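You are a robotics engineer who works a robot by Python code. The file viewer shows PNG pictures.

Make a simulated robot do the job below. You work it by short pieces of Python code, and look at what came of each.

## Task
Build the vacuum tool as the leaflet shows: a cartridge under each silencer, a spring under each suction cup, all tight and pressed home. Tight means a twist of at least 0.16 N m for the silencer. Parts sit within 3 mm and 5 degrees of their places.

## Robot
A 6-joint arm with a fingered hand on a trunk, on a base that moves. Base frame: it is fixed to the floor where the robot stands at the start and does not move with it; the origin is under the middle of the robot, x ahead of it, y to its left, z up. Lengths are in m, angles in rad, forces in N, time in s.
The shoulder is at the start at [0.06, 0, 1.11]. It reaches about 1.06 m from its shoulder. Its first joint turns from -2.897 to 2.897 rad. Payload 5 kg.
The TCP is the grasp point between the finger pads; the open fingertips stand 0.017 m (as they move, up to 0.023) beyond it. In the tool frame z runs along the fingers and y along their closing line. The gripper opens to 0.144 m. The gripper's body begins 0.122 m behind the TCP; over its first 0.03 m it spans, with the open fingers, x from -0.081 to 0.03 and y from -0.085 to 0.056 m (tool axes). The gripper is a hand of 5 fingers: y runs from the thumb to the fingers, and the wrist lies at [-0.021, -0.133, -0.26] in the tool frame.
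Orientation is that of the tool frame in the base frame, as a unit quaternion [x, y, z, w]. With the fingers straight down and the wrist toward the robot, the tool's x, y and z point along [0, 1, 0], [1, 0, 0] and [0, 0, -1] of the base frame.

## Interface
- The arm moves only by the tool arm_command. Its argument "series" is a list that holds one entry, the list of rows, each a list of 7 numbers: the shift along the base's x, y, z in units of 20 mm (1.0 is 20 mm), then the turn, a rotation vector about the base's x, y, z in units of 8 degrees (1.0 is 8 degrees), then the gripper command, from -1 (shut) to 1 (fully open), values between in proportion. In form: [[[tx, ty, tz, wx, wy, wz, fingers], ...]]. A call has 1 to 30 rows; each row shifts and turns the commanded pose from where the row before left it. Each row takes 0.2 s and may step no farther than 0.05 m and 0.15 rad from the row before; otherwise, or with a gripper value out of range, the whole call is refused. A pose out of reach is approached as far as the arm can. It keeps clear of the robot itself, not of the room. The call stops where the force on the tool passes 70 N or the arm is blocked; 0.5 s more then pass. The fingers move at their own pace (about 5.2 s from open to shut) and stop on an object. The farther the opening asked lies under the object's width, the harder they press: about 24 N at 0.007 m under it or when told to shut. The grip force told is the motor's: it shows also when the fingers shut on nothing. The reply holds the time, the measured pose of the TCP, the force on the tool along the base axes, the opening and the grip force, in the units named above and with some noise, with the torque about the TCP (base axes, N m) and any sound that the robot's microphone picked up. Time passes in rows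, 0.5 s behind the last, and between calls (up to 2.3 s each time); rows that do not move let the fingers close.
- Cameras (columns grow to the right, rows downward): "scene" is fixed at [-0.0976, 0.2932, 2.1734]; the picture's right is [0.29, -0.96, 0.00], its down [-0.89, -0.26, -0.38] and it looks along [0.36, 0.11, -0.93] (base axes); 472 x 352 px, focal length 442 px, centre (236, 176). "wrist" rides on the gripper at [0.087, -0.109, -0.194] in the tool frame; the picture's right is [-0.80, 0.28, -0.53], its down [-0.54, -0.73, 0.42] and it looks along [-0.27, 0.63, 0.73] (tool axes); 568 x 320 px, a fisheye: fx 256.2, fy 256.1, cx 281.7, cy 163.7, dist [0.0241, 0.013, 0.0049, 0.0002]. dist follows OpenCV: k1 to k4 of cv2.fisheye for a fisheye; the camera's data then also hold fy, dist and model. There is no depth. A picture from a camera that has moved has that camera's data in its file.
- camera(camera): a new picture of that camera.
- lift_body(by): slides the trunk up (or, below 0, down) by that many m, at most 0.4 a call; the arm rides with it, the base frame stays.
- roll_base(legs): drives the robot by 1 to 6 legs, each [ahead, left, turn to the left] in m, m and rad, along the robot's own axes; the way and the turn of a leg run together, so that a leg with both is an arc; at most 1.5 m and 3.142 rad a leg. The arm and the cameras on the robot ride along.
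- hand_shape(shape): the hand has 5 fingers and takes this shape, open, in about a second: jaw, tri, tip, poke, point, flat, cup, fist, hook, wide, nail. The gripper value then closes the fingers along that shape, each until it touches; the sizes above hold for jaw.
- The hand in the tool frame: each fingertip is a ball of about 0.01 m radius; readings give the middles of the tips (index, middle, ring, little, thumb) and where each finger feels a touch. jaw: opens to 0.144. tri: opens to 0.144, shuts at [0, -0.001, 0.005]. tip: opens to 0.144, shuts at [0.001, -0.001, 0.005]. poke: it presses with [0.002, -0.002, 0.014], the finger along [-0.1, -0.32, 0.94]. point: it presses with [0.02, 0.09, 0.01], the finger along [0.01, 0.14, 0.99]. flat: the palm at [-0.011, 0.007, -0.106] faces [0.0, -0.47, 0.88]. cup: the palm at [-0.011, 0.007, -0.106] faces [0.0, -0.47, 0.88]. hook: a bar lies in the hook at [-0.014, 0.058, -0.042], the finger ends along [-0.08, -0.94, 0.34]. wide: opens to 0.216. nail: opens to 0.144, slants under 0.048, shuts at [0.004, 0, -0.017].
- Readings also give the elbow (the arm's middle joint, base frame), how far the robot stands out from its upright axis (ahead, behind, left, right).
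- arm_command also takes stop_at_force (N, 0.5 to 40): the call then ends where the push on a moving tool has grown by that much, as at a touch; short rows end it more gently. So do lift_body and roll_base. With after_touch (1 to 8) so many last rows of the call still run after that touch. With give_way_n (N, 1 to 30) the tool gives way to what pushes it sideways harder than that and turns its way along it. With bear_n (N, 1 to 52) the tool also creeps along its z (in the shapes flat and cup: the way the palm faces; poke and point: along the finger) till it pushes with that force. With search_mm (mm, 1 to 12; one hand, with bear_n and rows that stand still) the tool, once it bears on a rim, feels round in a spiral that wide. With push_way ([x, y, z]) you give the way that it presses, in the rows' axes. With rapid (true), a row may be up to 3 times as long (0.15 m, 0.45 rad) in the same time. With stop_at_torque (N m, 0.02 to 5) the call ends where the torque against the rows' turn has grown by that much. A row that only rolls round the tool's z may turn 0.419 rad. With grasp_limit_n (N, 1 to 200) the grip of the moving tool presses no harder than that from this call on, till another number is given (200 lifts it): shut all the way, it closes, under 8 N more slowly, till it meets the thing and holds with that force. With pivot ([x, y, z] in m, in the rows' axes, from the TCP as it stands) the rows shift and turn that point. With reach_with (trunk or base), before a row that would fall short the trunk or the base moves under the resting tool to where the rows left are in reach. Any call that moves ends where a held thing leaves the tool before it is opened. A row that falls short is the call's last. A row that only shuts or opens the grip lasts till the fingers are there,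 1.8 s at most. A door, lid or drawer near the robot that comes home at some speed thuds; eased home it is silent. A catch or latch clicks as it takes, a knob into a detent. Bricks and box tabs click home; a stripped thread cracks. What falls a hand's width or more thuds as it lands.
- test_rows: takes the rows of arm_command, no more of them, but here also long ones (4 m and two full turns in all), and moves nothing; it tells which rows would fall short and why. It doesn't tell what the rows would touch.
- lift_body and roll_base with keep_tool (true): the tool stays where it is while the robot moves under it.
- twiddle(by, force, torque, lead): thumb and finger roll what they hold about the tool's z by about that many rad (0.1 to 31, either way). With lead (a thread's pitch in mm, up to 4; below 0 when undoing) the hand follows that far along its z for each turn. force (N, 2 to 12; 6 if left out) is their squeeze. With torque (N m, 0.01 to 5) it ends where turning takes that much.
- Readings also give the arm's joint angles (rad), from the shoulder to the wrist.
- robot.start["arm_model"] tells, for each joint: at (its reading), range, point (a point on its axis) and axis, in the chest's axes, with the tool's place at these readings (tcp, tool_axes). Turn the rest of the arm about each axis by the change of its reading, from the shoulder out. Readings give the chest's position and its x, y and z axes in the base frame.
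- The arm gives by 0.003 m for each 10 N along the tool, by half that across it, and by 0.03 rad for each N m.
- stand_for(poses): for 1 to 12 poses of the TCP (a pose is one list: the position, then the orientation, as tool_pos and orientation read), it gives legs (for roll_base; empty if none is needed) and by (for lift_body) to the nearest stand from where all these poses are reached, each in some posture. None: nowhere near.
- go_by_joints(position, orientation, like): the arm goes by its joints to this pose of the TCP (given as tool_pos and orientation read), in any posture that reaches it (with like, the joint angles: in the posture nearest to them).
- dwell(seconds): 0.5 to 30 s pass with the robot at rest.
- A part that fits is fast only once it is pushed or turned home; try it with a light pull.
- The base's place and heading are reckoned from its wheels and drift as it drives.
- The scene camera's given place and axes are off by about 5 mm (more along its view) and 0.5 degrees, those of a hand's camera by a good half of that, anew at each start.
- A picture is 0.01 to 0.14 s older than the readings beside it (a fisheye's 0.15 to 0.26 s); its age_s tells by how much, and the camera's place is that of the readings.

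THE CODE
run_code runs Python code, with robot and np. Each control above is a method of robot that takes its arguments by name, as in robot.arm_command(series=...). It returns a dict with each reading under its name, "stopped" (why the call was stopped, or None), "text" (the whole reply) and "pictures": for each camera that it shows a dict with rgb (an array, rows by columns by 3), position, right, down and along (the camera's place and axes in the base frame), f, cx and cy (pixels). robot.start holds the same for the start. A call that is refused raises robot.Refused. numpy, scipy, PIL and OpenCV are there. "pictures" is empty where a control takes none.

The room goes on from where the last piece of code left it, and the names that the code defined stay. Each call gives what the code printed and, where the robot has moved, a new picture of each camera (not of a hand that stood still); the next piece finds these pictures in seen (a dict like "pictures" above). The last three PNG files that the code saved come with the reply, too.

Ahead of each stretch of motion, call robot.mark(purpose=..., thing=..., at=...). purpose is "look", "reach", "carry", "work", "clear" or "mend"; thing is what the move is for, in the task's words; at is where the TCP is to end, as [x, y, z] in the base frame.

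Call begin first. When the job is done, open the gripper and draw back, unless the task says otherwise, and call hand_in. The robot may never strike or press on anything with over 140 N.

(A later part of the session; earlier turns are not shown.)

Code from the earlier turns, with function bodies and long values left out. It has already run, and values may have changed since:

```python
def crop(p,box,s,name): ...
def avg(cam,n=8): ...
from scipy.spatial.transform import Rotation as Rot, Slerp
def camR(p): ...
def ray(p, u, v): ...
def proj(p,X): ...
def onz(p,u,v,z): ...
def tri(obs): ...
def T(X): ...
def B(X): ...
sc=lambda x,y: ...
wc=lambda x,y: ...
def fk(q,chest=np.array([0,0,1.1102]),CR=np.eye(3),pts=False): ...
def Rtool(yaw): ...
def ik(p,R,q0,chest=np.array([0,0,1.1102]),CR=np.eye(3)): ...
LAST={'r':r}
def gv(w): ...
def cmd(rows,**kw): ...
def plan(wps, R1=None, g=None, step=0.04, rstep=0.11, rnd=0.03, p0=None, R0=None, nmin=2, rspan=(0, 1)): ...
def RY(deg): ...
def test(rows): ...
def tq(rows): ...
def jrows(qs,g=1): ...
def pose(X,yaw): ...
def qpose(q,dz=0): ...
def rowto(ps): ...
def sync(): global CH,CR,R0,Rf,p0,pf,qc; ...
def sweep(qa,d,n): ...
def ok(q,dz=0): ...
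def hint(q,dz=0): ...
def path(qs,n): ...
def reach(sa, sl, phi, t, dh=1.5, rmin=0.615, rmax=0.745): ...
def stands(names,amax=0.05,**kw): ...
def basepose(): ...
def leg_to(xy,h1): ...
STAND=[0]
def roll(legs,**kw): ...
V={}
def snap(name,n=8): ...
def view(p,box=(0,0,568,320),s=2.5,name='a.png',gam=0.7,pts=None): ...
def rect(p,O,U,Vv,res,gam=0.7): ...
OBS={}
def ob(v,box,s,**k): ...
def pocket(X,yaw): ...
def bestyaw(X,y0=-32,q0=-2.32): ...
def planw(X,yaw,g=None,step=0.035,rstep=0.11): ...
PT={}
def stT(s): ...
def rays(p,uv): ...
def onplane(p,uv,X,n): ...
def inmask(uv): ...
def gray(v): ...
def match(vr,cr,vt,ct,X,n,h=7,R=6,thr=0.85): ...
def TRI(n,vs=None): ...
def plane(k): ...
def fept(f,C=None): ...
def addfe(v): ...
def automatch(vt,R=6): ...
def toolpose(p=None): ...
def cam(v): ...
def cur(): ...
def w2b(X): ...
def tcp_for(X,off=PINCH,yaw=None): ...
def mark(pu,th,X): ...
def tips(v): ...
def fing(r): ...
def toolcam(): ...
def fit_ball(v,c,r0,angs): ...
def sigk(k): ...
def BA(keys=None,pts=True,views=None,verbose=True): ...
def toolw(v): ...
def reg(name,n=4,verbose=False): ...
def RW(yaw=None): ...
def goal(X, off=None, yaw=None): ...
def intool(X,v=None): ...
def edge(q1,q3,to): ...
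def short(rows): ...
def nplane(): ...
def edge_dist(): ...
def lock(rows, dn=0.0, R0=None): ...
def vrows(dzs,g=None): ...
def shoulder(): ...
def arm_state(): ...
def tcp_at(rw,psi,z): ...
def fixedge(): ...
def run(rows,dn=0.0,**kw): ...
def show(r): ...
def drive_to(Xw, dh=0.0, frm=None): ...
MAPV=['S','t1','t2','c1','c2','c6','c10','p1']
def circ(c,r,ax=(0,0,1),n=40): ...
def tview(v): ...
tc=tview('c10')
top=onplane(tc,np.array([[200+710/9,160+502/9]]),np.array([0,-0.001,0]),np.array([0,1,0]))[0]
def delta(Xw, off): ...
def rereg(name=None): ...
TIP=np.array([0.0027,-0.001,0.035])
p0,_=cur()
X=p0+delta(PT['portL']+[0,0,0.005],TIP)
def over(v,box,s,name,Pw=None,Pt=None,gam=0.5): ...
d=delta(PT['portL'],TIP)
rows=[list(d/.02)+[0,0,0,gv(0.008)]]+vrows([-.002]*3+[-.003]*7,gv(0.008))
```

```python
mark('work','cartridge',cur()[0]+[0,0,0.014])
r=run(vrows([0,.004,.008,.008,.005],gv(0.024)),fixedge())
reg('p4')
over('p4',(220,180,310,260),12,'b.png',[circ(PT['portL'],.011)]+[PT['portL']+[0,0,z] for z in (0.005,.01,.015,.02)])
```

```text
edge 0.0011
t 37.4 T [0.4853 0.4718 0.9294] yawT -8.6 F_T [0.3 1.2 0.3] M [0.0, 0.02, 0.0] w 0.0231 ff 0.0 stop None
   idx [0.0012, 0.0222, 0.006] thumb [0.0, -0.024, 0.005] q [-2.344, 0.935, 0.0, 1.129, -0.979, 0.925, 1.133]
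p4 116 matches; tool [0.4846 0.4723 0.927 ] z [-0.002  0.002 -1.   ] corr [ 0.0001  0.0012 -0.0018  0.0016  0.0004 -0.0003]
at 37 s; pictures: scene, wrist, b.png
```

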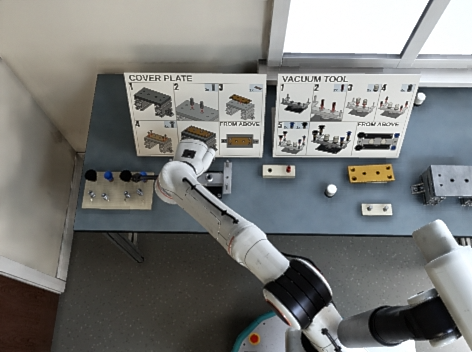

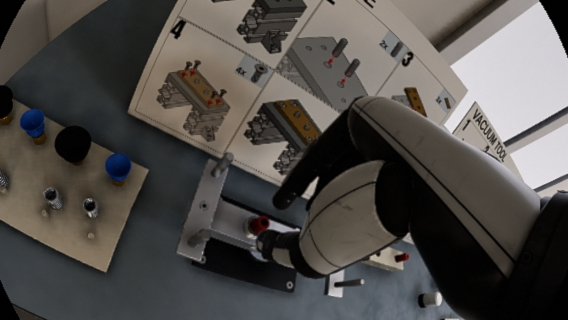

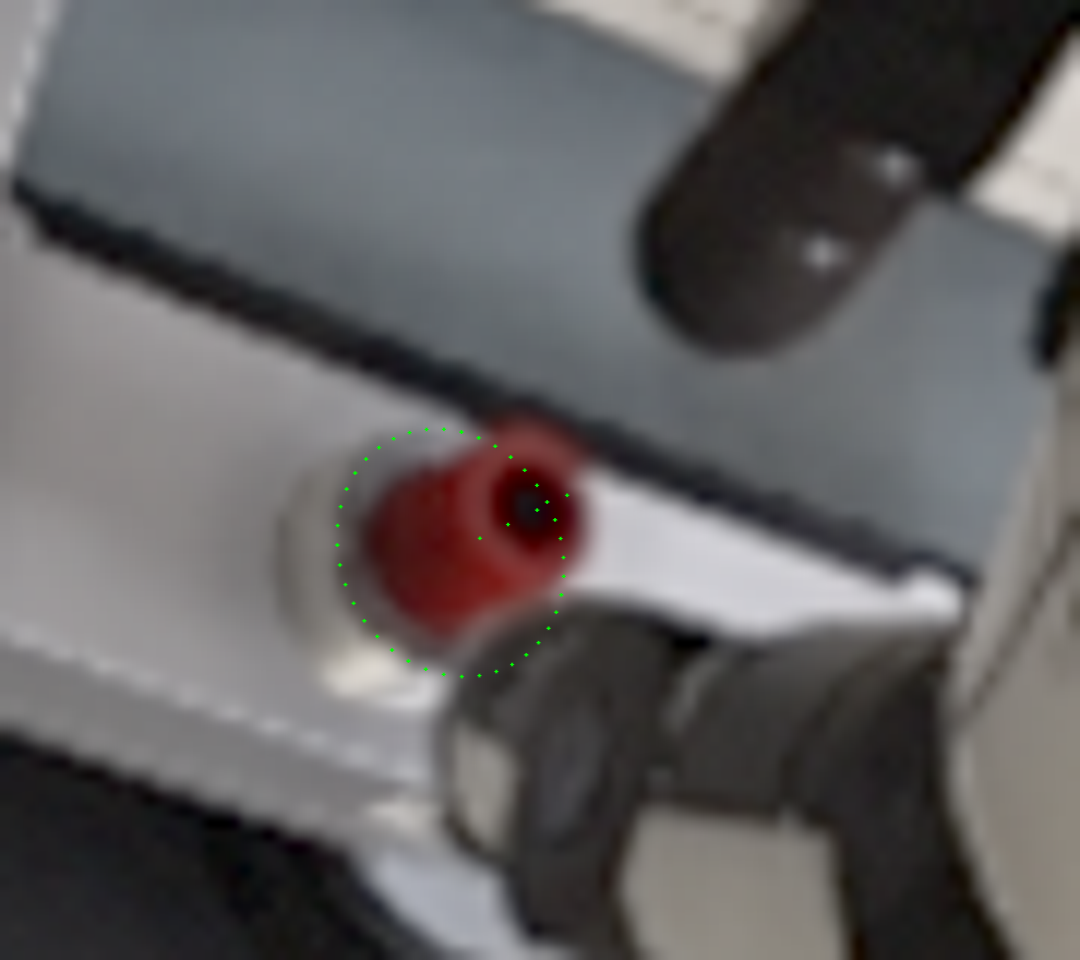

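```python
d=delta(PT['portL'],np.array([0.001,-0.0006,0.013]));d[2]=-0.001
r=run(vrows([0],gv(0.001))+[list(d/.02)+[0,0,0,gv(0.001)]]+vrows([-.003]*2+[-.002]*9,gv(0.001)),fixedge(),stop_at_force=18)
reg('p5');print(intool(PT['portL']))
over('p5',(220,180,310,260),12,'b.png',[circ(PT['portL'],.011)]+[PT['portL']+[0,0,z] for z in (0.005,.01,.015,.02)])
```

```text
edge 0.0015
t 40.9 T [0.4895 0.4748 0.9205] yawT -7.8 F_T [-0.6 -0.7  4.4] M [-0.01, 0.03, 0.0] w 0.0 ff 13.3 stop stopped in row 12: the force on the tool changed by as much as was asked; the commanded pose now lies on the row's line, as far along as the tool got
   | stopped in row 12: the force on the tool changed by as much as was asked; the commanded pose now lies on the row's line, as far along as the tool got
   idx [0.003, 0.0074, 0.0063] thumb [0.0002, -0.0073, 0.0038] q [-2.344, 0.953, 0.0, 1.124, -0.983, 0.902, 1.147]
p5 115 matches; tool [0.487  0.4758 0.9187] z [ 0.004  0.005 -1.   ] corr [ 0.0017  0.0015 -0.0009  0.0002 -0.0005  0.0009]
[-0.0009 -0.0027  0.0281]
at 41 s; pictures: scene, wrist, b.png
```

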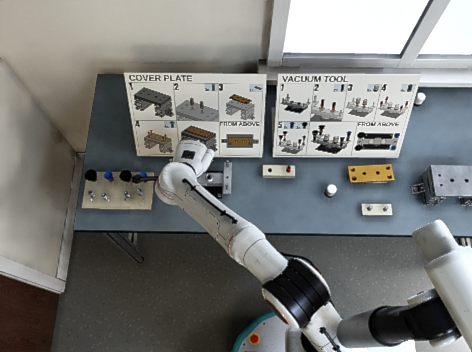

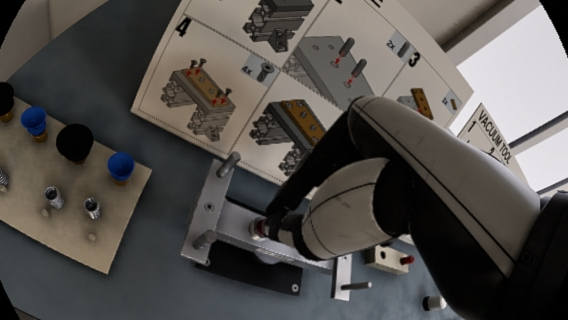

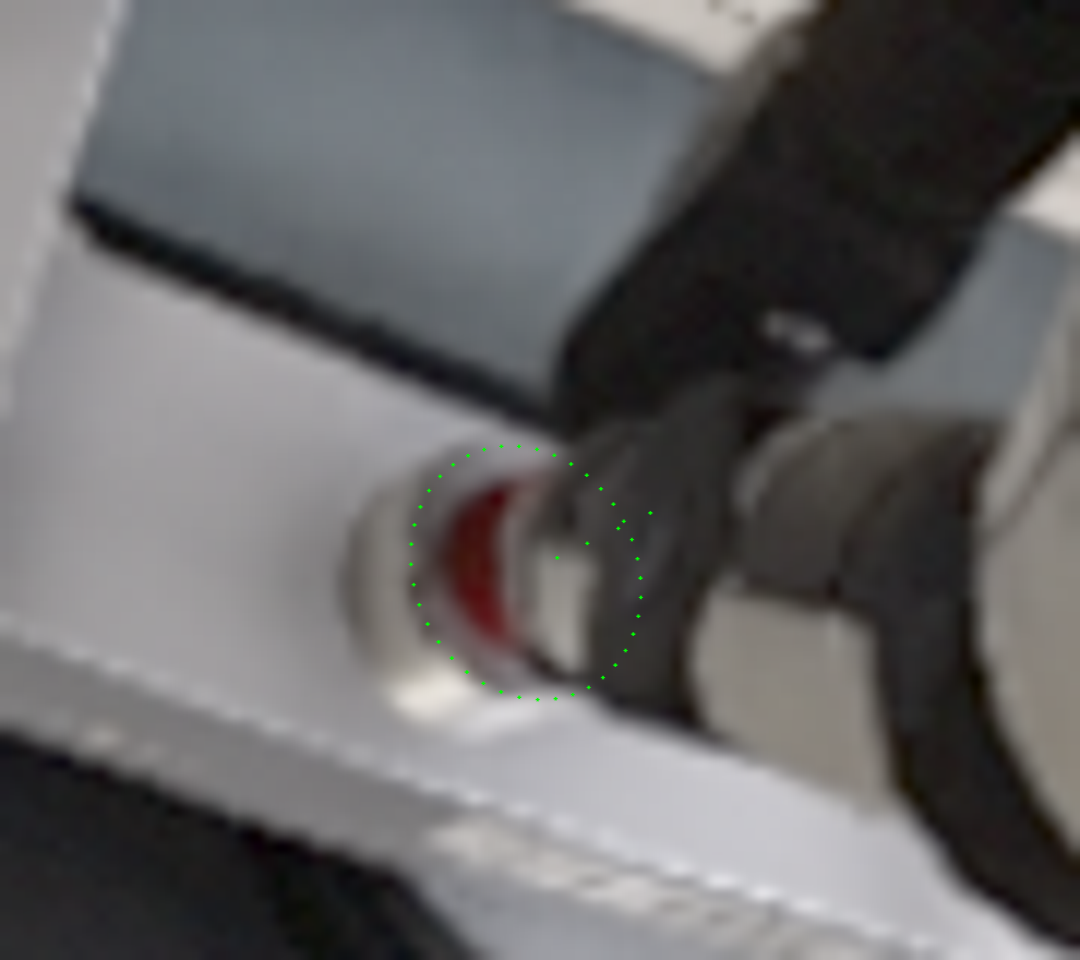

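```python
mark('reach','cartridge',w2b(PT['cart2'])-[0,0,.004])
r=run(plan([tcp_at(0.69,-52,0.955)],None,gv(0.03),step=0.016),fixedge())
drive_to(PT['cart2'])
reg('d1');print(intool(PT['cart2']))
over('d1',(180,190,290,290),9,'b.png',[circ(PT['cart2'],.0065),PT['bFL'],PT['bNL']])
```

```text
edge 0.0011
t 42.3 T [0.483  0.4696 0.9529] yawT -8.0 F_T [ 0.2  1.1 -0.7] M [0.02, 0.01, 0.01] w 0.032 ff 0.0 stop None
   idx [0.0006, 0.026, 0.0057] thumb [-0.0001, -0.0265, 0.004] q [-2.344, 0.887, 0.0, 1.157, -0.97, 0.934, 1.107]
t 45.0 T [0.536  0.1589 0.9543] yawT -8.0 F_T [-0.5  0.1 -0.3] M [0.01, -0.01, 0.0] w 0.035 ff 0.1 stop None
base T [-0.0914 -0.2641] -89.96 q [-2.344, 0.888, 0.0, 1.154, -0.969, 0.935, 1.105]
stand 4 [ 0.0019  0.002  -0.0015] 196
d1 196 matches; tool [0.537  0.1601 0.953 ] z [ 0.002  0.005 -1.   ] corr [ 0.      0.      0.0013  0.0011  0.0023 -0.    ]
[-0.0007 -0.002   0.0862]
at 45 s; pictures: scene, wrist, b.png
```

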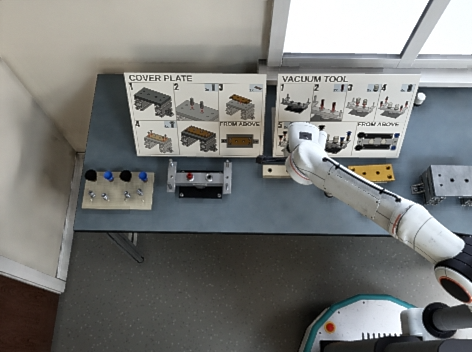

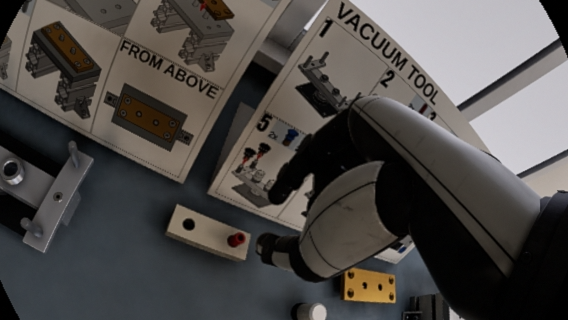

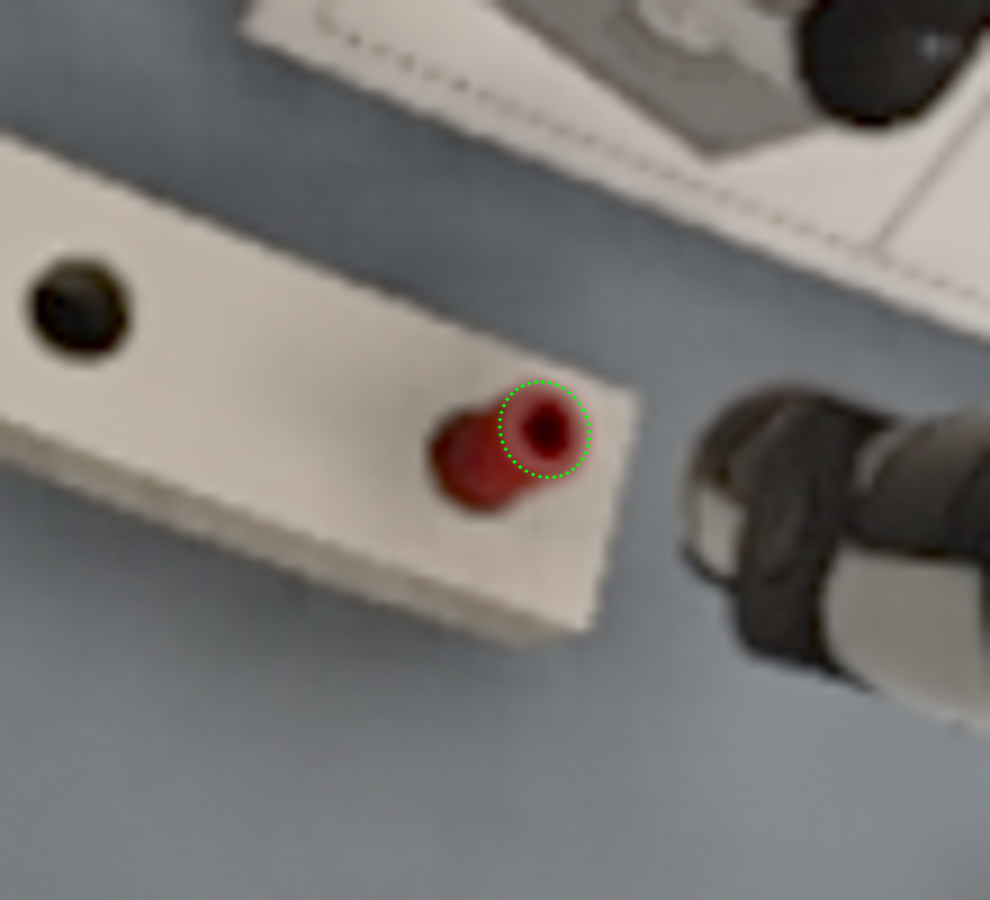

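```python
fing(LAST['r'])
GO=np.array([0.001,-0.001,-0.003])
X=cur()[0]+delta(PT['cart2'],GO);mark('reach','cartridge',X)
r=run(plan([X],None,gv(0.026),step=0.02),fixedge())
reg('d2');print(intool(PT['cart2']))
over('d2',(220,170,320,260),9,'b.png',[circ(PT['cart2'],.0065)])
```

```text
idx [0.008, 0.024, 0.0059] thumb [-0.0006, -0.0274, 0.0051] mid [-0.0195, -0.0049, -0.0665] ring [-0.0351, -0.01, -0.0781]
edge 0.0015
t 46.9 T [0.533  0.1576 0.8654] yawT -7.8 F_T [-4.9  0.4  0.9] M [0.0, 0.03, 0.02] w 0.034 ff 13.8 stop None
   | touch: [[0.005, 0.0098, 0.0009], -, -, -, [0.0004, -0.0029, 0.0017]]
   idx [0.0113, 0.0166, 0.0021] thumb [0.0016, -0.0126, 0.0013] q [-2.346, 1.014, 0.0, 1.162, -1.035, 0.82, 1.272]
d2 137 matches; tool [0.5347 0.1588 0.8634] z [ 0.     0.004 -1.   ] corr [ 0.0014 -0.0009  0.0002  0.0015  0.0007  0.0001]
[ 0.0014  0.0003 -0.0034]
at 47 s; pictures: scene, wrist, b.png
```

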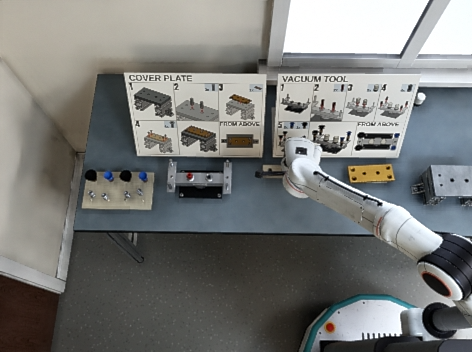

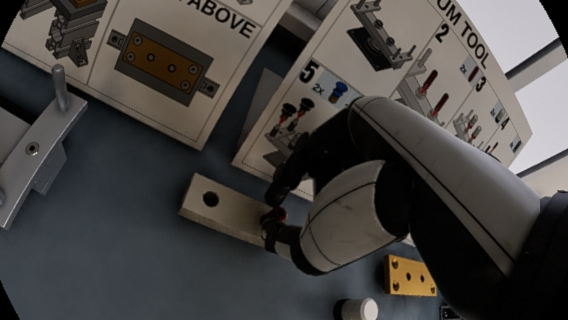

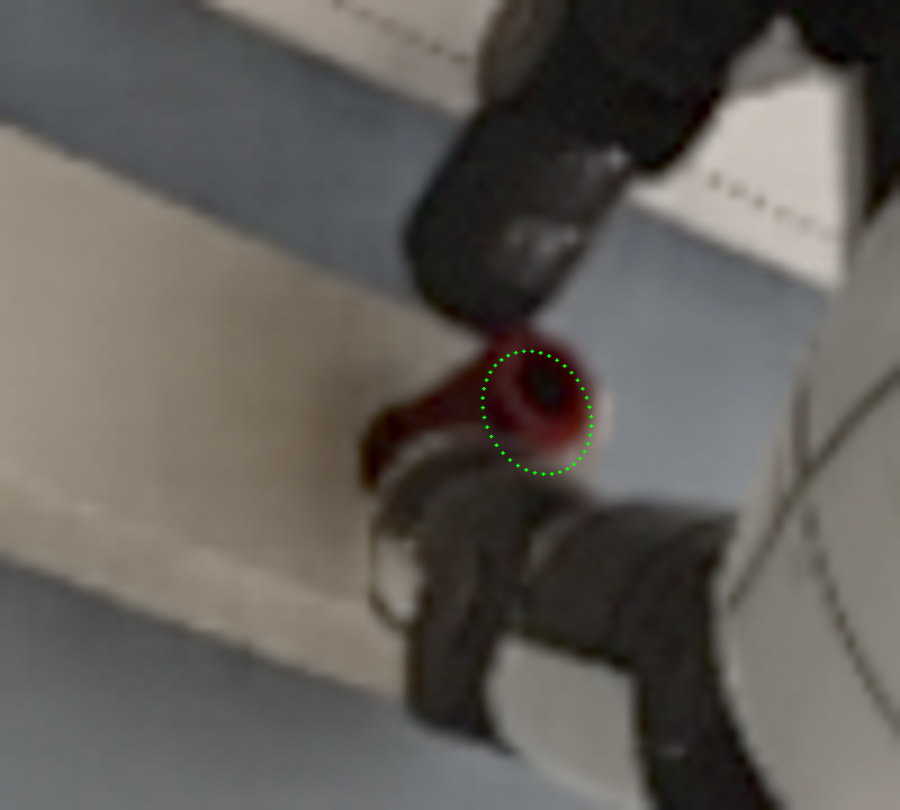

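```python
for i in range(3):
    r=cmd(vrows([0,0],gv(0.022)));fing(r)
    if abs(r['fingertips'][0][0]-0.0015)<0.002: break
reg('d3');print(intool(PT['cart2']))
over('d3',(220,170,320,260),9,'b.png',[circ(PT['cart2'],.0065)])
```

```text
t 47.8 T [0.5324 0.1588 0.8657] yawT -7.8 F_T [-3.8  3.   2.2] M [0.01, 0.08, 0.02] w 0.0248 ff 13.1 stop None
   | mean force: [-4.36, 0.55, 1.73]
   | touch: [[0.0015, 0.0091, 0.0024], -, -, -, [-0.0016, -0.0041, 0.0026]]
   idx [0.0042, 0.0176, 0.0031] thumb [-0.0015, -0.0118, 0.0022] mid [-0.0138, -0.0038, -0.0833] ring [-0.0365, -0.007, -0.0934]
t 48.7 T [0.5336 0.1571 0.8653] yawT -7.8 F_T [-2.   0.   1.6] M [-0.02, 0.04, 0.0] w 0.0213 ff 0.1 stop None
   | mean force: [-4.21, 1.75, 2.19]
   | touch: [-, -, -, -, [-0.0015, -0.0045, 0.0036]]
   idx [0.0018, 0.0202, 0.0035] thumb [-0.0028, -0.014, 0.0033] mid [-0.0121, -0.0029, -0.0832] ring [-0.0363, -0.0055, -0.0934]
d3 139 matches; tool [0.5349 0.16   0.8643] z [ 0.002  0.006 -1.   ] corr [-0.0005 -0.0005 -0.0001  0.0018  0.001   0.0018]
[ 0.0002  0.0003 -0.0025]
at 49 s; pictures: scene, wrist, b.png
```

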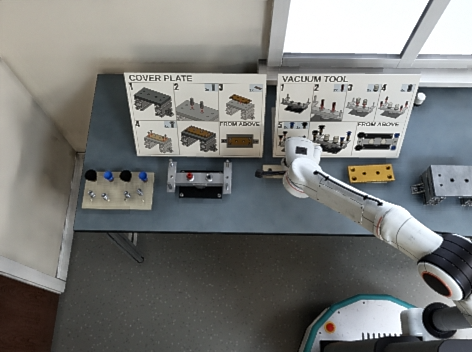

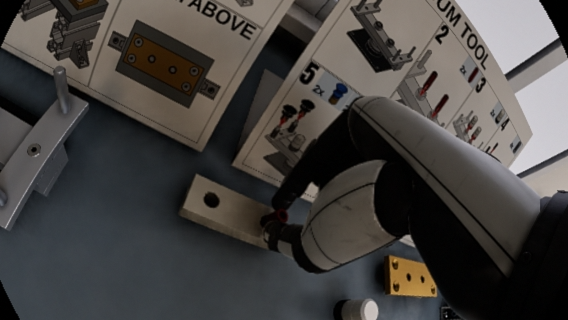

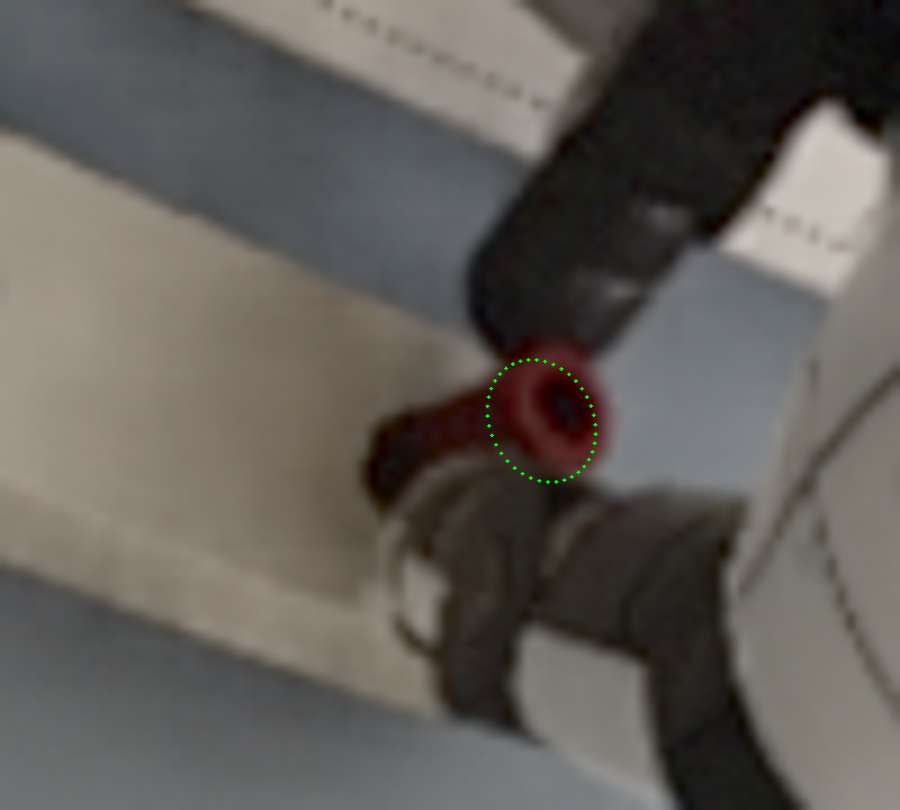

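```python
r=cmd(vrows([-0.0015,0],gv(0.022)));fing(r)
if 'touch' not in r['text'] and abs(r['fingertips'][0][1]+r['fingertips'][4][1])<0.005:
    r=cmd(vrows([0],gv(0.013)));fing(r)
reg('d4');print(intool(PT['cart2']))
over('d4',(220,170,320,260),9,'b.png',[circ(PT['cart2'],.0065)])
```

```text
t 49.2 T [0.535  0.1575 0.8642] yawT -8.0 F_T [ 0.6 -0.4 -0.7] M [-0.02, -0.02, 0.01] w 0.0246 ff 0.0 stop stopped in row 1: the held thing left the tool; the commanded pose is now the measured one
   | stopped in row 1: the held thing left the tool; the commanded pose is now the measured one
   idx [0.0008, 0.0211, 0.0041] thumb [0.001, -0.0243, 0.0039] mid [-0.0122, -0.0046, -0.0692] ring [-0.0346, -0.0099, -0.0799]
t 50.5 T [0.5347 0.1579 0.8644] yawT -8.0 F_T [ 0.7  0.2 -0.4] M [0.02, -0.02, -0.01] w 0.0165 ff 13.3 stop None
   | mean force: [0.03, -0.03, -0.04]
   | touch: [[0.0009, 0.0072, 0.0038], -, -, -, [0.0001, -0.0065, 0.0037]]
   idx [0.0018, 0.0137, 0.0044] thumb [-0.0006, -0.0155, 0.0032] mid [-0.0123, -0.0048, -0.0748] ring [-0.0352, -0.0101, -0.0848]
d4 139 matches; tool [0.5356 0.1587 0.8624] z [ 0.002  0.005 -1.   ] corr [ 0.0005 -0.001   0.0005 -0.0006  0.002   0.0005]
[ 0.0014 -0.0006 -0.0044]
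at 50 s; pictures: scene, wrist, b.png
```

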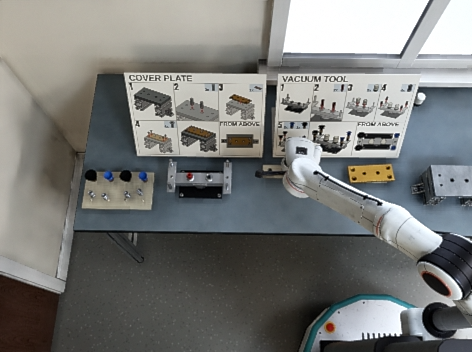

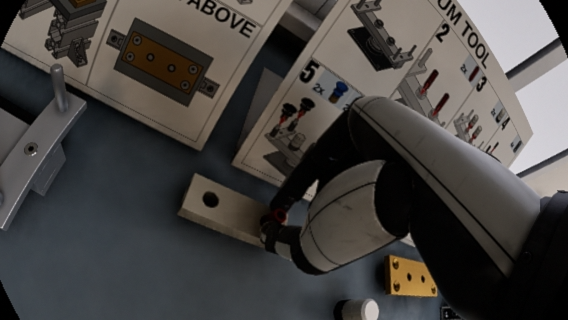

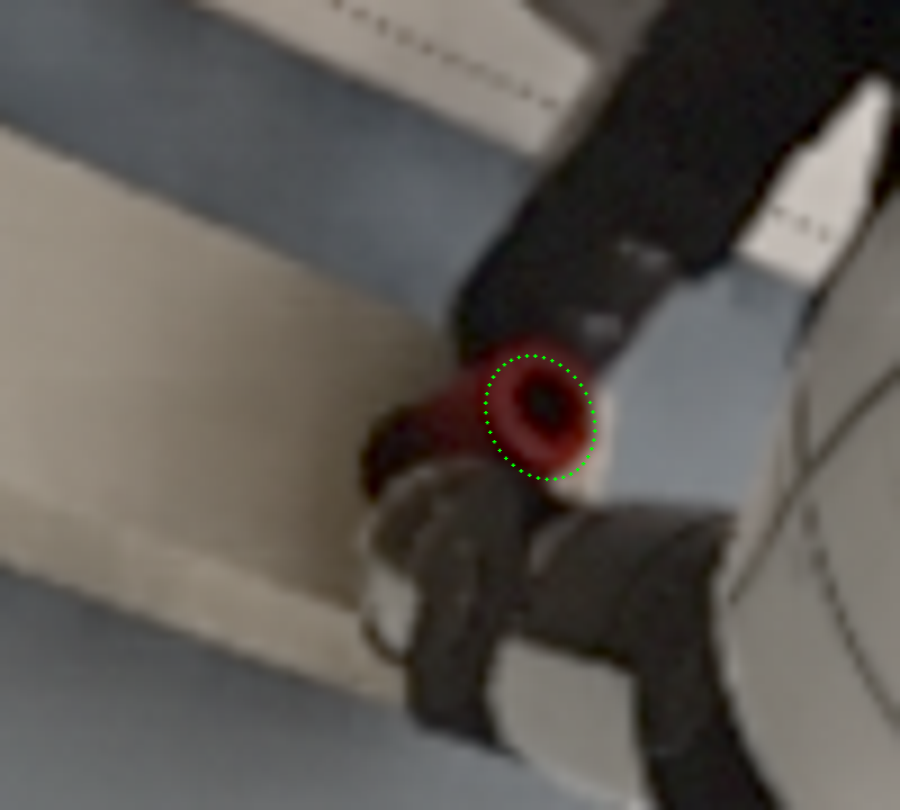

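```python
def level(ax=np.array([0,0,1.]),k=0.8):
    # orientation that makes tool axis ax point straight down
    z=toolw(LAST['v'])[1]@(ax/np.linalg.norm(ax));return Rot.from_rotvec(B(np.cross(z,[0,0,-1.]))*k).as_matrix()@cur()[1]
mark('carry','cartridge',w2b(PT['portR'])+[0,0,.013])
r=run(plan([cur()[0]+[0,0,0.113]],level(),gv(0.008),step=0.02,rspan=(.4,1)),fixedge())
drive_to(PT['portR']-[0,0.0015,0])
reg('e1');print(intool(PT['portR']))
top=np.array([0.001,0.0003,-0.0045])
over('e1',(190,190,310,270),11,'b.png',[circ(PT['portR'],.007)],[circ(top+[0,0,z],.0065) for z in (0,0.036)])
```

```text
edge 0.0009
t 52.6 T [0.535  0.1573 0.9767] yawT -8.0 F_T [-0.4  0.3  0.3] M [-0.04, 0.05, -0.01] w 0.0152 ff 13.8 stop None
   | touch: [[0.0016, 0.0069, 0.0045], -, -, -, [0.0004, -0.007, 0.0038]]
   idx [0.0018, 0.0137, 0.0044] thumb [0.0003, -0.0148, 0.0032] q [-2.344, 0.853, 0.0, 1.159, -0.958, 0.962, 1.068]
t 54.5 T [0.4859 0.406  0.9778] yawT -8.0 F_T [ 0.9 -0.2 -0.4] M [0.03, 0.05, 0.0] w 0.0152 ff 14.4 stop None
   | touch: [[0.0021, 0.0072, 0.0038], -, -, -, [0.0002, -0.0071, 0.0032]]
base T [-0.1429 -0.0104] -90.07 q [-2.342, 0.855, 0.0, 1.152, -0.96, 0.972, 1.058]
stand 5 [-0.0028  0.007   0.0017] 150
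e1 147 matches; tool [0.483  0.4116 0.9756] z [ 0.002 -0.004 -1.   ] corr [-0.      0.     -0.001  -0.0031 -0.0024  0.    ]
[0.0044 0.0014 0.0849]
at 55 s; pictures: scene, wrist, b.png
```

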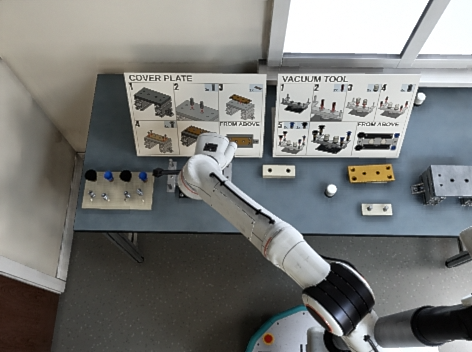

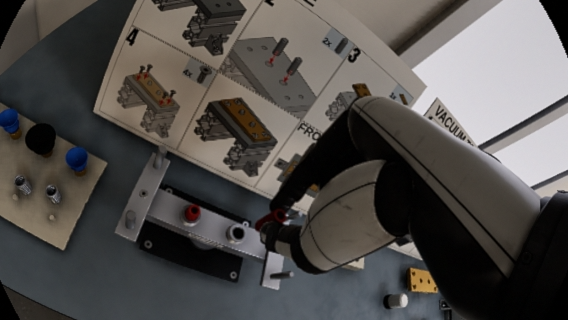

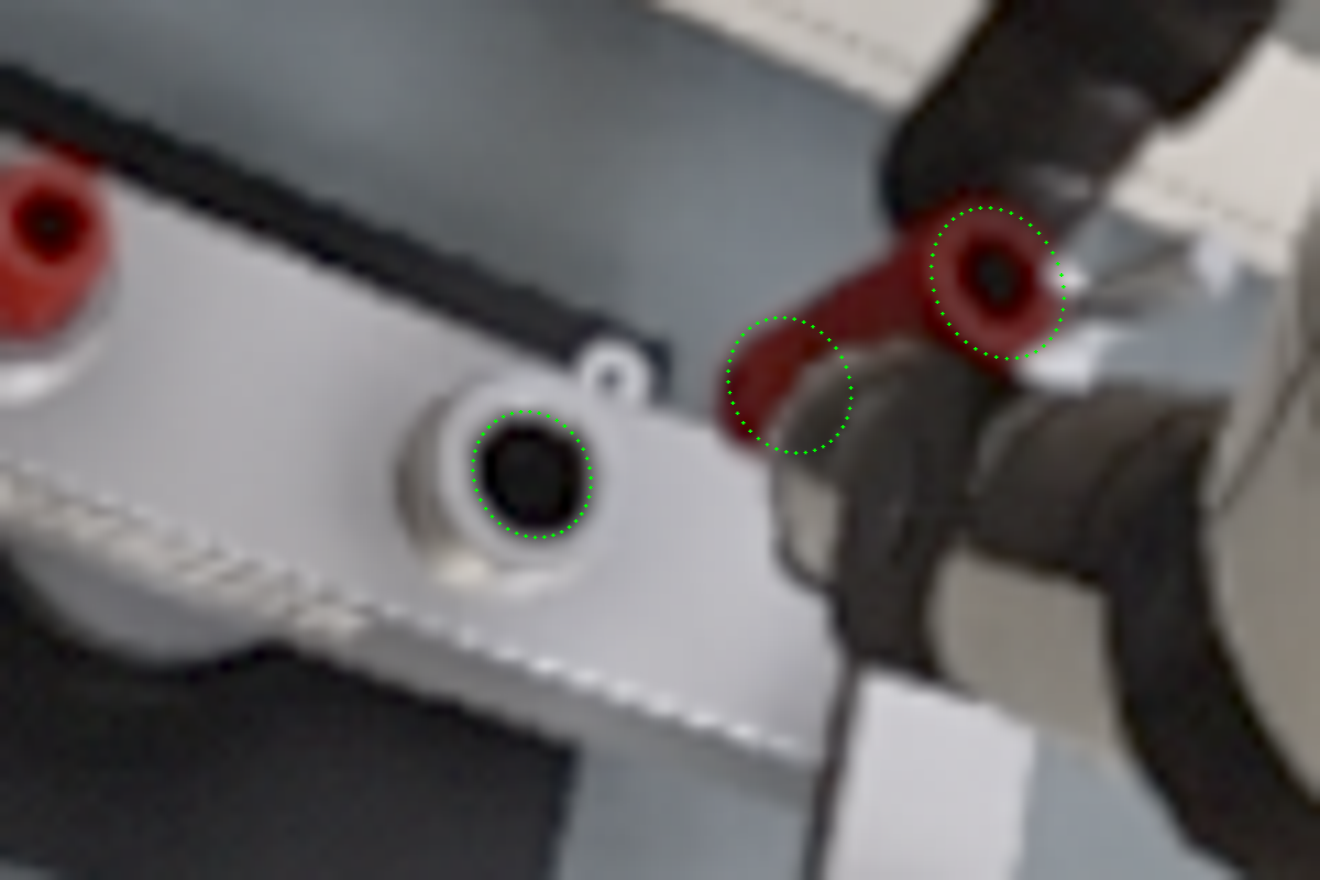

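```python
TIP=np.array([0.0022,-0.0002,0.036])
X=cur()[0]+delta(PT['portR']+[0,0,0.004],TIP)
r=run(plan([X],step=0.014),fixedge())
reg('e2');e=intool(PT['portR'])-TIP;print(e)
over('e2',(220,180,310,260),10,'a.png',[circ(PT['portR'],.007)],[circ(top,.0065)])
if np.hypot(*e[:2])<0.003:
    d=delta(PT['portR'],TIP);d[2]=-0.002
    r=run([list(d/.02)+[0,0,0,gv(0.008)]]+vrows([-.002]*2+[-.004]*5+[-.002]*2),fixedge(),stop_at_force=5)
    reg('e3');print(intool(PT['portR']))
    over('e3',(220,180,310,260),10,'b.png',[circ(PT['portR'],.011)],[circ(top,.0065)])
```

```text
edge 0.0005
t 56.1 T [0.4873 0.4071 0.9314] yawT -8.6 F_T [-0.7 -0.1 -0.3] M [-0.01, -0.03, 0.02] w 0.013 ff 13.9 stop None
   | touch: [[0.0017, 0.0066, 0.0043], -, -, -, [0.0011, -0.0075, 0.0044]]
   idx [0.0018, 0.0137, 0.0044] thumb [0.0008, -0.0147, 0.0024] q [-2.344, 0.925, 0.0, 1.145, -0.984, 0.922, 1.138]
e2 145 matches; tool [0.4855 0.4122 0.9306] z [-0.    -0.002 -1.   ] corr [ 0.0012 -0.0012 -0.0001  0.0005 -0.0002 -0.0006]
[ 0.001  -0.0005  0.004 ]
edge 0.0023
t 58.9 T [0.4869 0.4092 0.9056] yawT -8.6 F_T [ 0.  -0.6  3.1] M [-0.01, -0.05, -0.02] w 0.0134 ff 14.0 stop stopped in row 10: the force on the tool changed by as much as was asked; the commanded pose now lies on the row's line, as far along as the tool got
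   | touch: [[0.0016, 0.0082, 0.0064], -, -, -, [0.0005, -0.0069, 0.0037]]
   | stopped in row 10: the force on the tool changed by as much as was asked; the commanded pose now lies on the row's line, as far along as the tool got
   idx [0.0018, 0.0137, 0.0044] thumb [0.0008, -0.0147, 0.0024] q [-2.346, 0.969, 0.0, 1.14, -1.004, 0.89, 1.185]
e3 150 matches; tool [0.4857 0.4137 0.9028] z [ 0.003 -0.002 -1.   ] corr [ 0.0013 -0.0026 -0.0008  0.0019 -0.0011  0.0003]
[ 0.0017 -0.0007  0.0122]
at 59 s; pictures: scene, wrist, a.png, b.png
```

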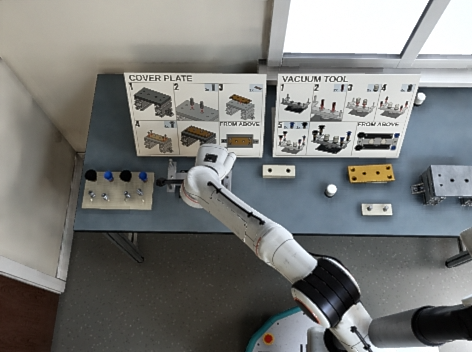

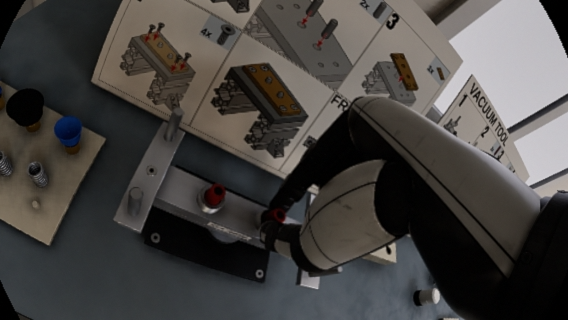

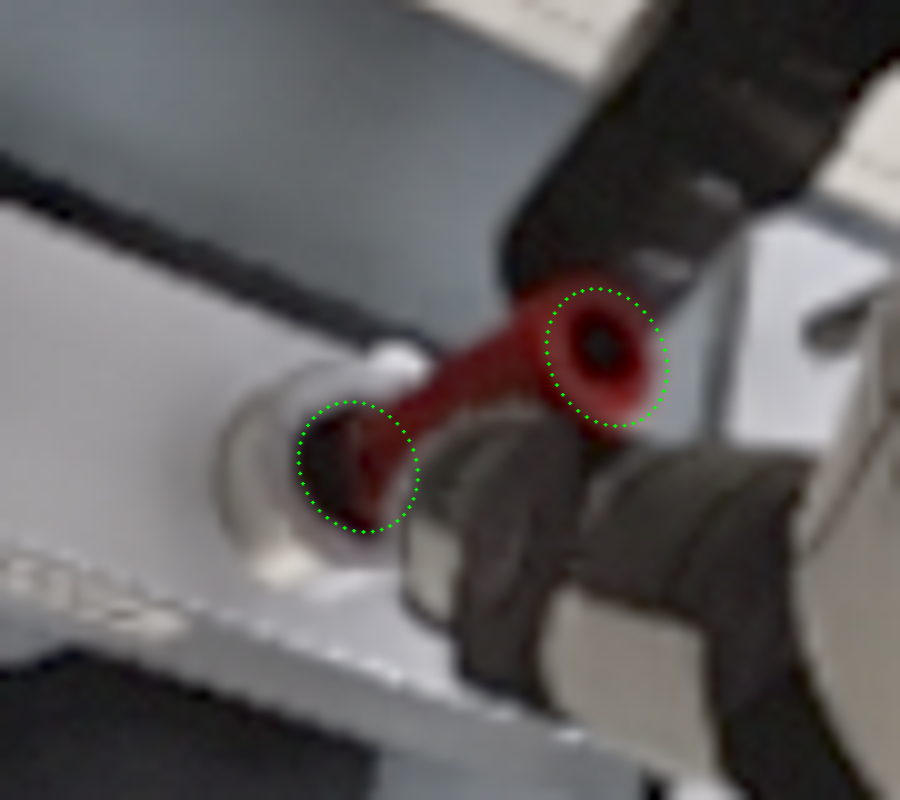

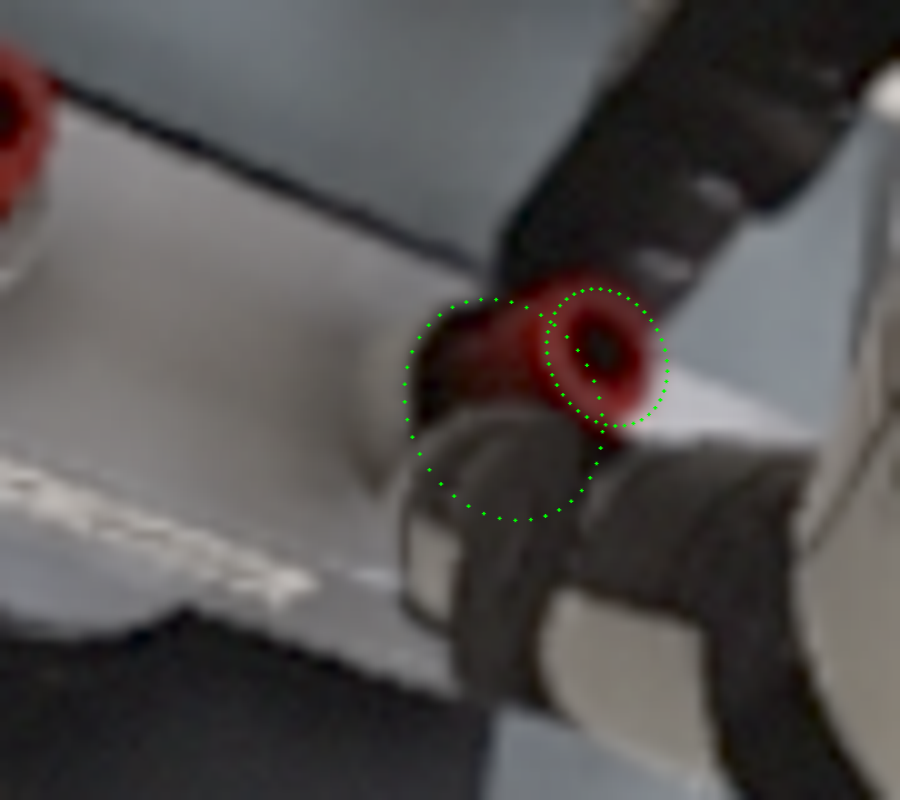

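```python
def height_on_axis(v,uv,X):
    zs=np.arange(-0.02,0.09,0.0001);e=np.linalg.norm(proj(cam(v),X+np.outer(zs,[0,0,1]))-uv,axis=1);return round(zs[e.argmin()],4),round(e.min(),2)
print('left cartridge proud',height_on_axis('e1',np.array([190+50/11,190+225/11]),PT['portL']),height_on_axis('p4',np.array([220+531/12,180+505/12]),PT['portL']))
mark('work','cartridge',cur()[0]+[0,0,0.015])
r=run(vrows([0,.004,.008,.008,.004],gv(0.022)),fixedge())
reg('e4');over('e4',(220,180,310,260),10,'a.png',[PT['portR']+[0,0,z] for z in (0.005,.01,.015,.02)])
d=delta(PT['portR'],np.array([0.001,0.0004,0.013]));d[2]=-0.001
r=run(vrows([0],gv(0.001))+[list(d/.02)+[0,0,0,gv(0.001)]]+vrows([-.003]*2+[-.002]*9,gv(0.001)),fixedge(),stop_at_force=16)
reg('e5');print(intool(PT['portR']))
```

```text
left cartridge proud (np.float64(0.0142), np.float64(0.48)) (np.float64(0.0145), np.float64(0.61))
edge 0.0021
t 61.1 T [0.4862 0.4099 0.9281] yawT -8.2 F_T [-0.1  0.3 -0.3] M [-0.07, -0.04, 0.0] w 0.0199 ff 0.0 stop None
   idx [-0.0004, 0.0216, 0.0062] thumb [0.0002, -0.0231, 0.0049] q [-2.346, 0.932, 0.0, 1.141, -0.986, 0.918, 1.14]
e4 145 matches; tool [0.4848 0.4139 0.9274] z [ 0.001 -0.001 -1.   ] corr [ 0.0004 -0.0014  0.0003  0.0009 -0.0017 -0.0059]
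edge 0.0025
t 64.5 T [0.4876 0.411  0.9198] yawT -8.2 F_T [-0.4  1.1  3.7] M [-0.01, -0.02, 0.02] w 0.0 ff 12.5 stop stopped in row 11: the force on the tool changed by as much as was asked; the commanded pose now lies on the row's line, as far along as the tool got
   | stopped in row 11: the force on the tool changed by as much as was asked; the commanded pose now lies on the row's line, as far along as the tool got
   idx [0.0019, 0.0076, 0.0055] thumb [-0.001, -0.0084, 0.0046] q [-2.346, 0.946, 0.0, 1.141, -0.997, 0.899, 1.162]
e5 144 matches; tool [0.4866 0.4157 0.919 ] z [ 0.008  0.001 -1.   ] corr [ 0.0011 -0.0011 -0.0019 -0.0005 -0.0004 -0.0005]
[-0.0005 -0.0015  0.0283]
at 64 s; pictures: scene, wrist, a.png
```

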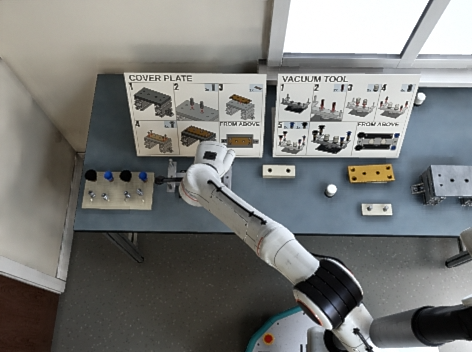

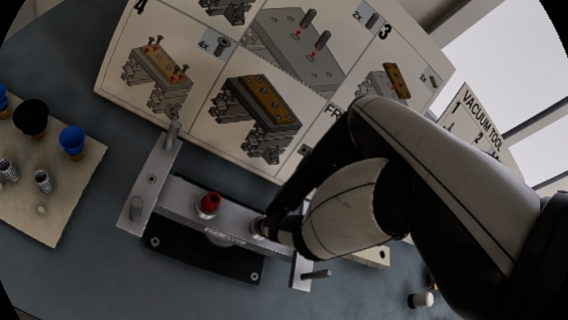

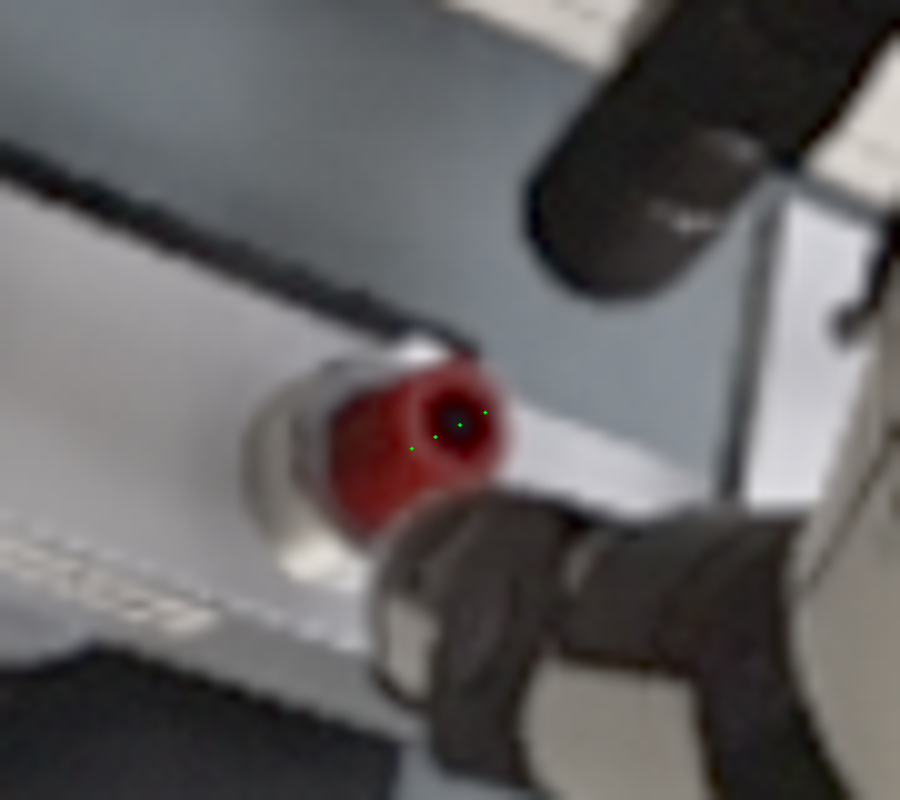

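```python
mark('reach','silencer',w2b(PT['sil1'])-[0,0,.006])
r=run(plan([cur()[0]+[0,0,0.03],tcp_at(0.69,-62,0.96)],None,gv(0.046),step=0.016,rnd=0.015),fixedge())
drive_to(PT['sil1']-[0,0.002,0]);fing(LAST['r'])
reg('s1');print(intool(PT['sil1']))
over('s1',(190,200,280,280),11,'b.png',[circ(PT['sil1'],.0115),circ(PT['sil1']-[0,0,.003],.014),circ(PT['sil1']-[0,0,.042],.014)])
```

```text
edge 0.0027
t 66.0 T [0.4871 0.3887 0.9591] yawT -16.5 F_T [-0.4 -1.2 -0.2] M [-0.05, 0.0, 0.02] w 0.0442 ff 0.0 stop None
   idx [0.0, 0.0329, 0.0056] thumb [-0.0001, -0.0349, 0.0033] q [-2.344, 0.892, 0.0, 1.133, -1.014, 1.059, 1.176]
t 68.5 T [0.4712 0.0148 0.9575] yawT -16.8 F_T [ 0.1 -0.2  0.1] M [0.02, -0.02, -0.05] w 0.0442 ff 0.0 stop None
base T [-0.16   -0.3876] -90.47 q [-2.346, 0.897, 0.0, 1.127, -1.016, 1.065, 1.173]
   idx [0.0, 0.0329, 0.0056] thumb [-0.0001, -0.0349, 0.0033] mid [-0.0115, -0.0057, -0.0666] ring [-0.0343, -0.0095, -0.0781]
stand 6 [-0.0009  0.0018  0.0026] 122
s1 116 matches; tool [0.4702 0.0166 0.958 ] z [-0.004 -0.002 -1.   ] corr [ 0.     -0.      0.0009  0.0036  0.0036 -0.    ]
[ 0.0066 -0.0033  0.0953]
at 68 s; pictures: scene, wrist, b.png
```

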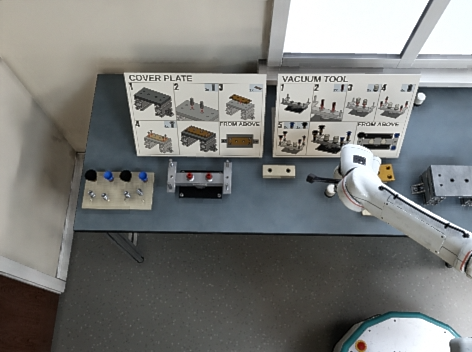

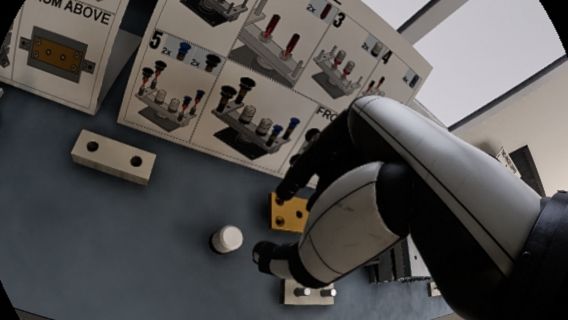

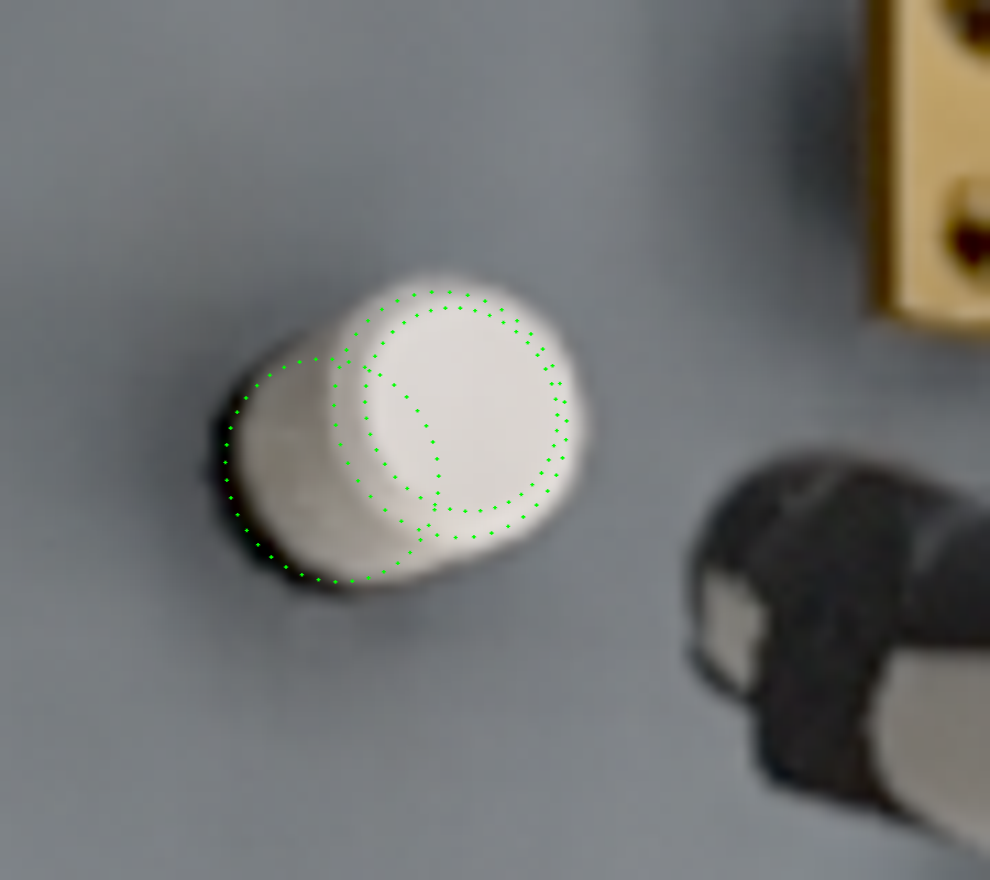

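```python
GO=np.array([0.003,-0.001,-0.008])
X=cur()[0]+delta(PT['sil1'],GO);mark('reach','silencer',X)
r=run(plan([X],None,gv(0.046),step=0.02),fixedge())
reg('s2');e=intool(PT['sil1'])-GO;print(e)
over('s2',(220,170,320,260),9,'a.png',[circ(PT['sil1']-[0,0,.003],.0155),circ(PT['sil1']-[0,0,.042],.0155)])
if np.hypot(*e[:2])<0.002:
    r=cmd(vrows([0,0],gv(0.025)),grasp_limit_n=9);fing(r)
    reg('s3');over('s3',(220,170,320,260),9,'b.png',[circ(PT['sil1']-[0,0,.003],.0155),circ(PT['sil1']-[0,0,.042],.0155)])
```

```text
edge 0.0017
t 70.5 T [0.47   0.0183 0.8565] yawT -14.2 F_T [-0.  -0.8 -0.6] M [-0.02, 0.05, 0.0] w 0.0442 ff 0.1 stop None
   idx [0.0, 0.0329, 0.0056] thumb [-0.0001, -0.0349, 0.0033] q [-2.344, 1.04, 0.0, 1.14, -1.061, 0.901, 1.33]
s2 49 matches; tool [0.4682 0.0206 0.8543] z [-0.005 -0.004 -1.   ] corr [-0.001   0.0013 -0.0006  0.0014  0.0034  0.0006]
[ 0.0001  0.0006 -0.0004]
t 72.2 T [0.4696 0.018  0.8561] yawT -14.2 F_T [ 0.6 -0.3 -0.1] M [0.0, -0.01, -0.01] w 0.029 ff 4.7 stop None
   | mean force: [-0.06, -0.14, 0.28]
   | touch: [[0.0026, 0.0141, 0.0054], -, -, -, [0.0008, -0.0166, 0.0046]]
   idx [0.0011, 0.0215, 0.0052] thumb [0.0, -0.0252, 0.0039] mid [-0.0124, -0.0039, -0.0769] ring [-0.035, -0.0095, -0.0878]
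s3 50 matches; tool [0.4682 0.0206 0.854 ] z [-0.005 -0.003 -1.   ] corr [-0.0007  0.0014 -0.0004  0.0021  0.003   0.0005]
at 72 s; pictures: scene, wrist, a.png, b.png
```

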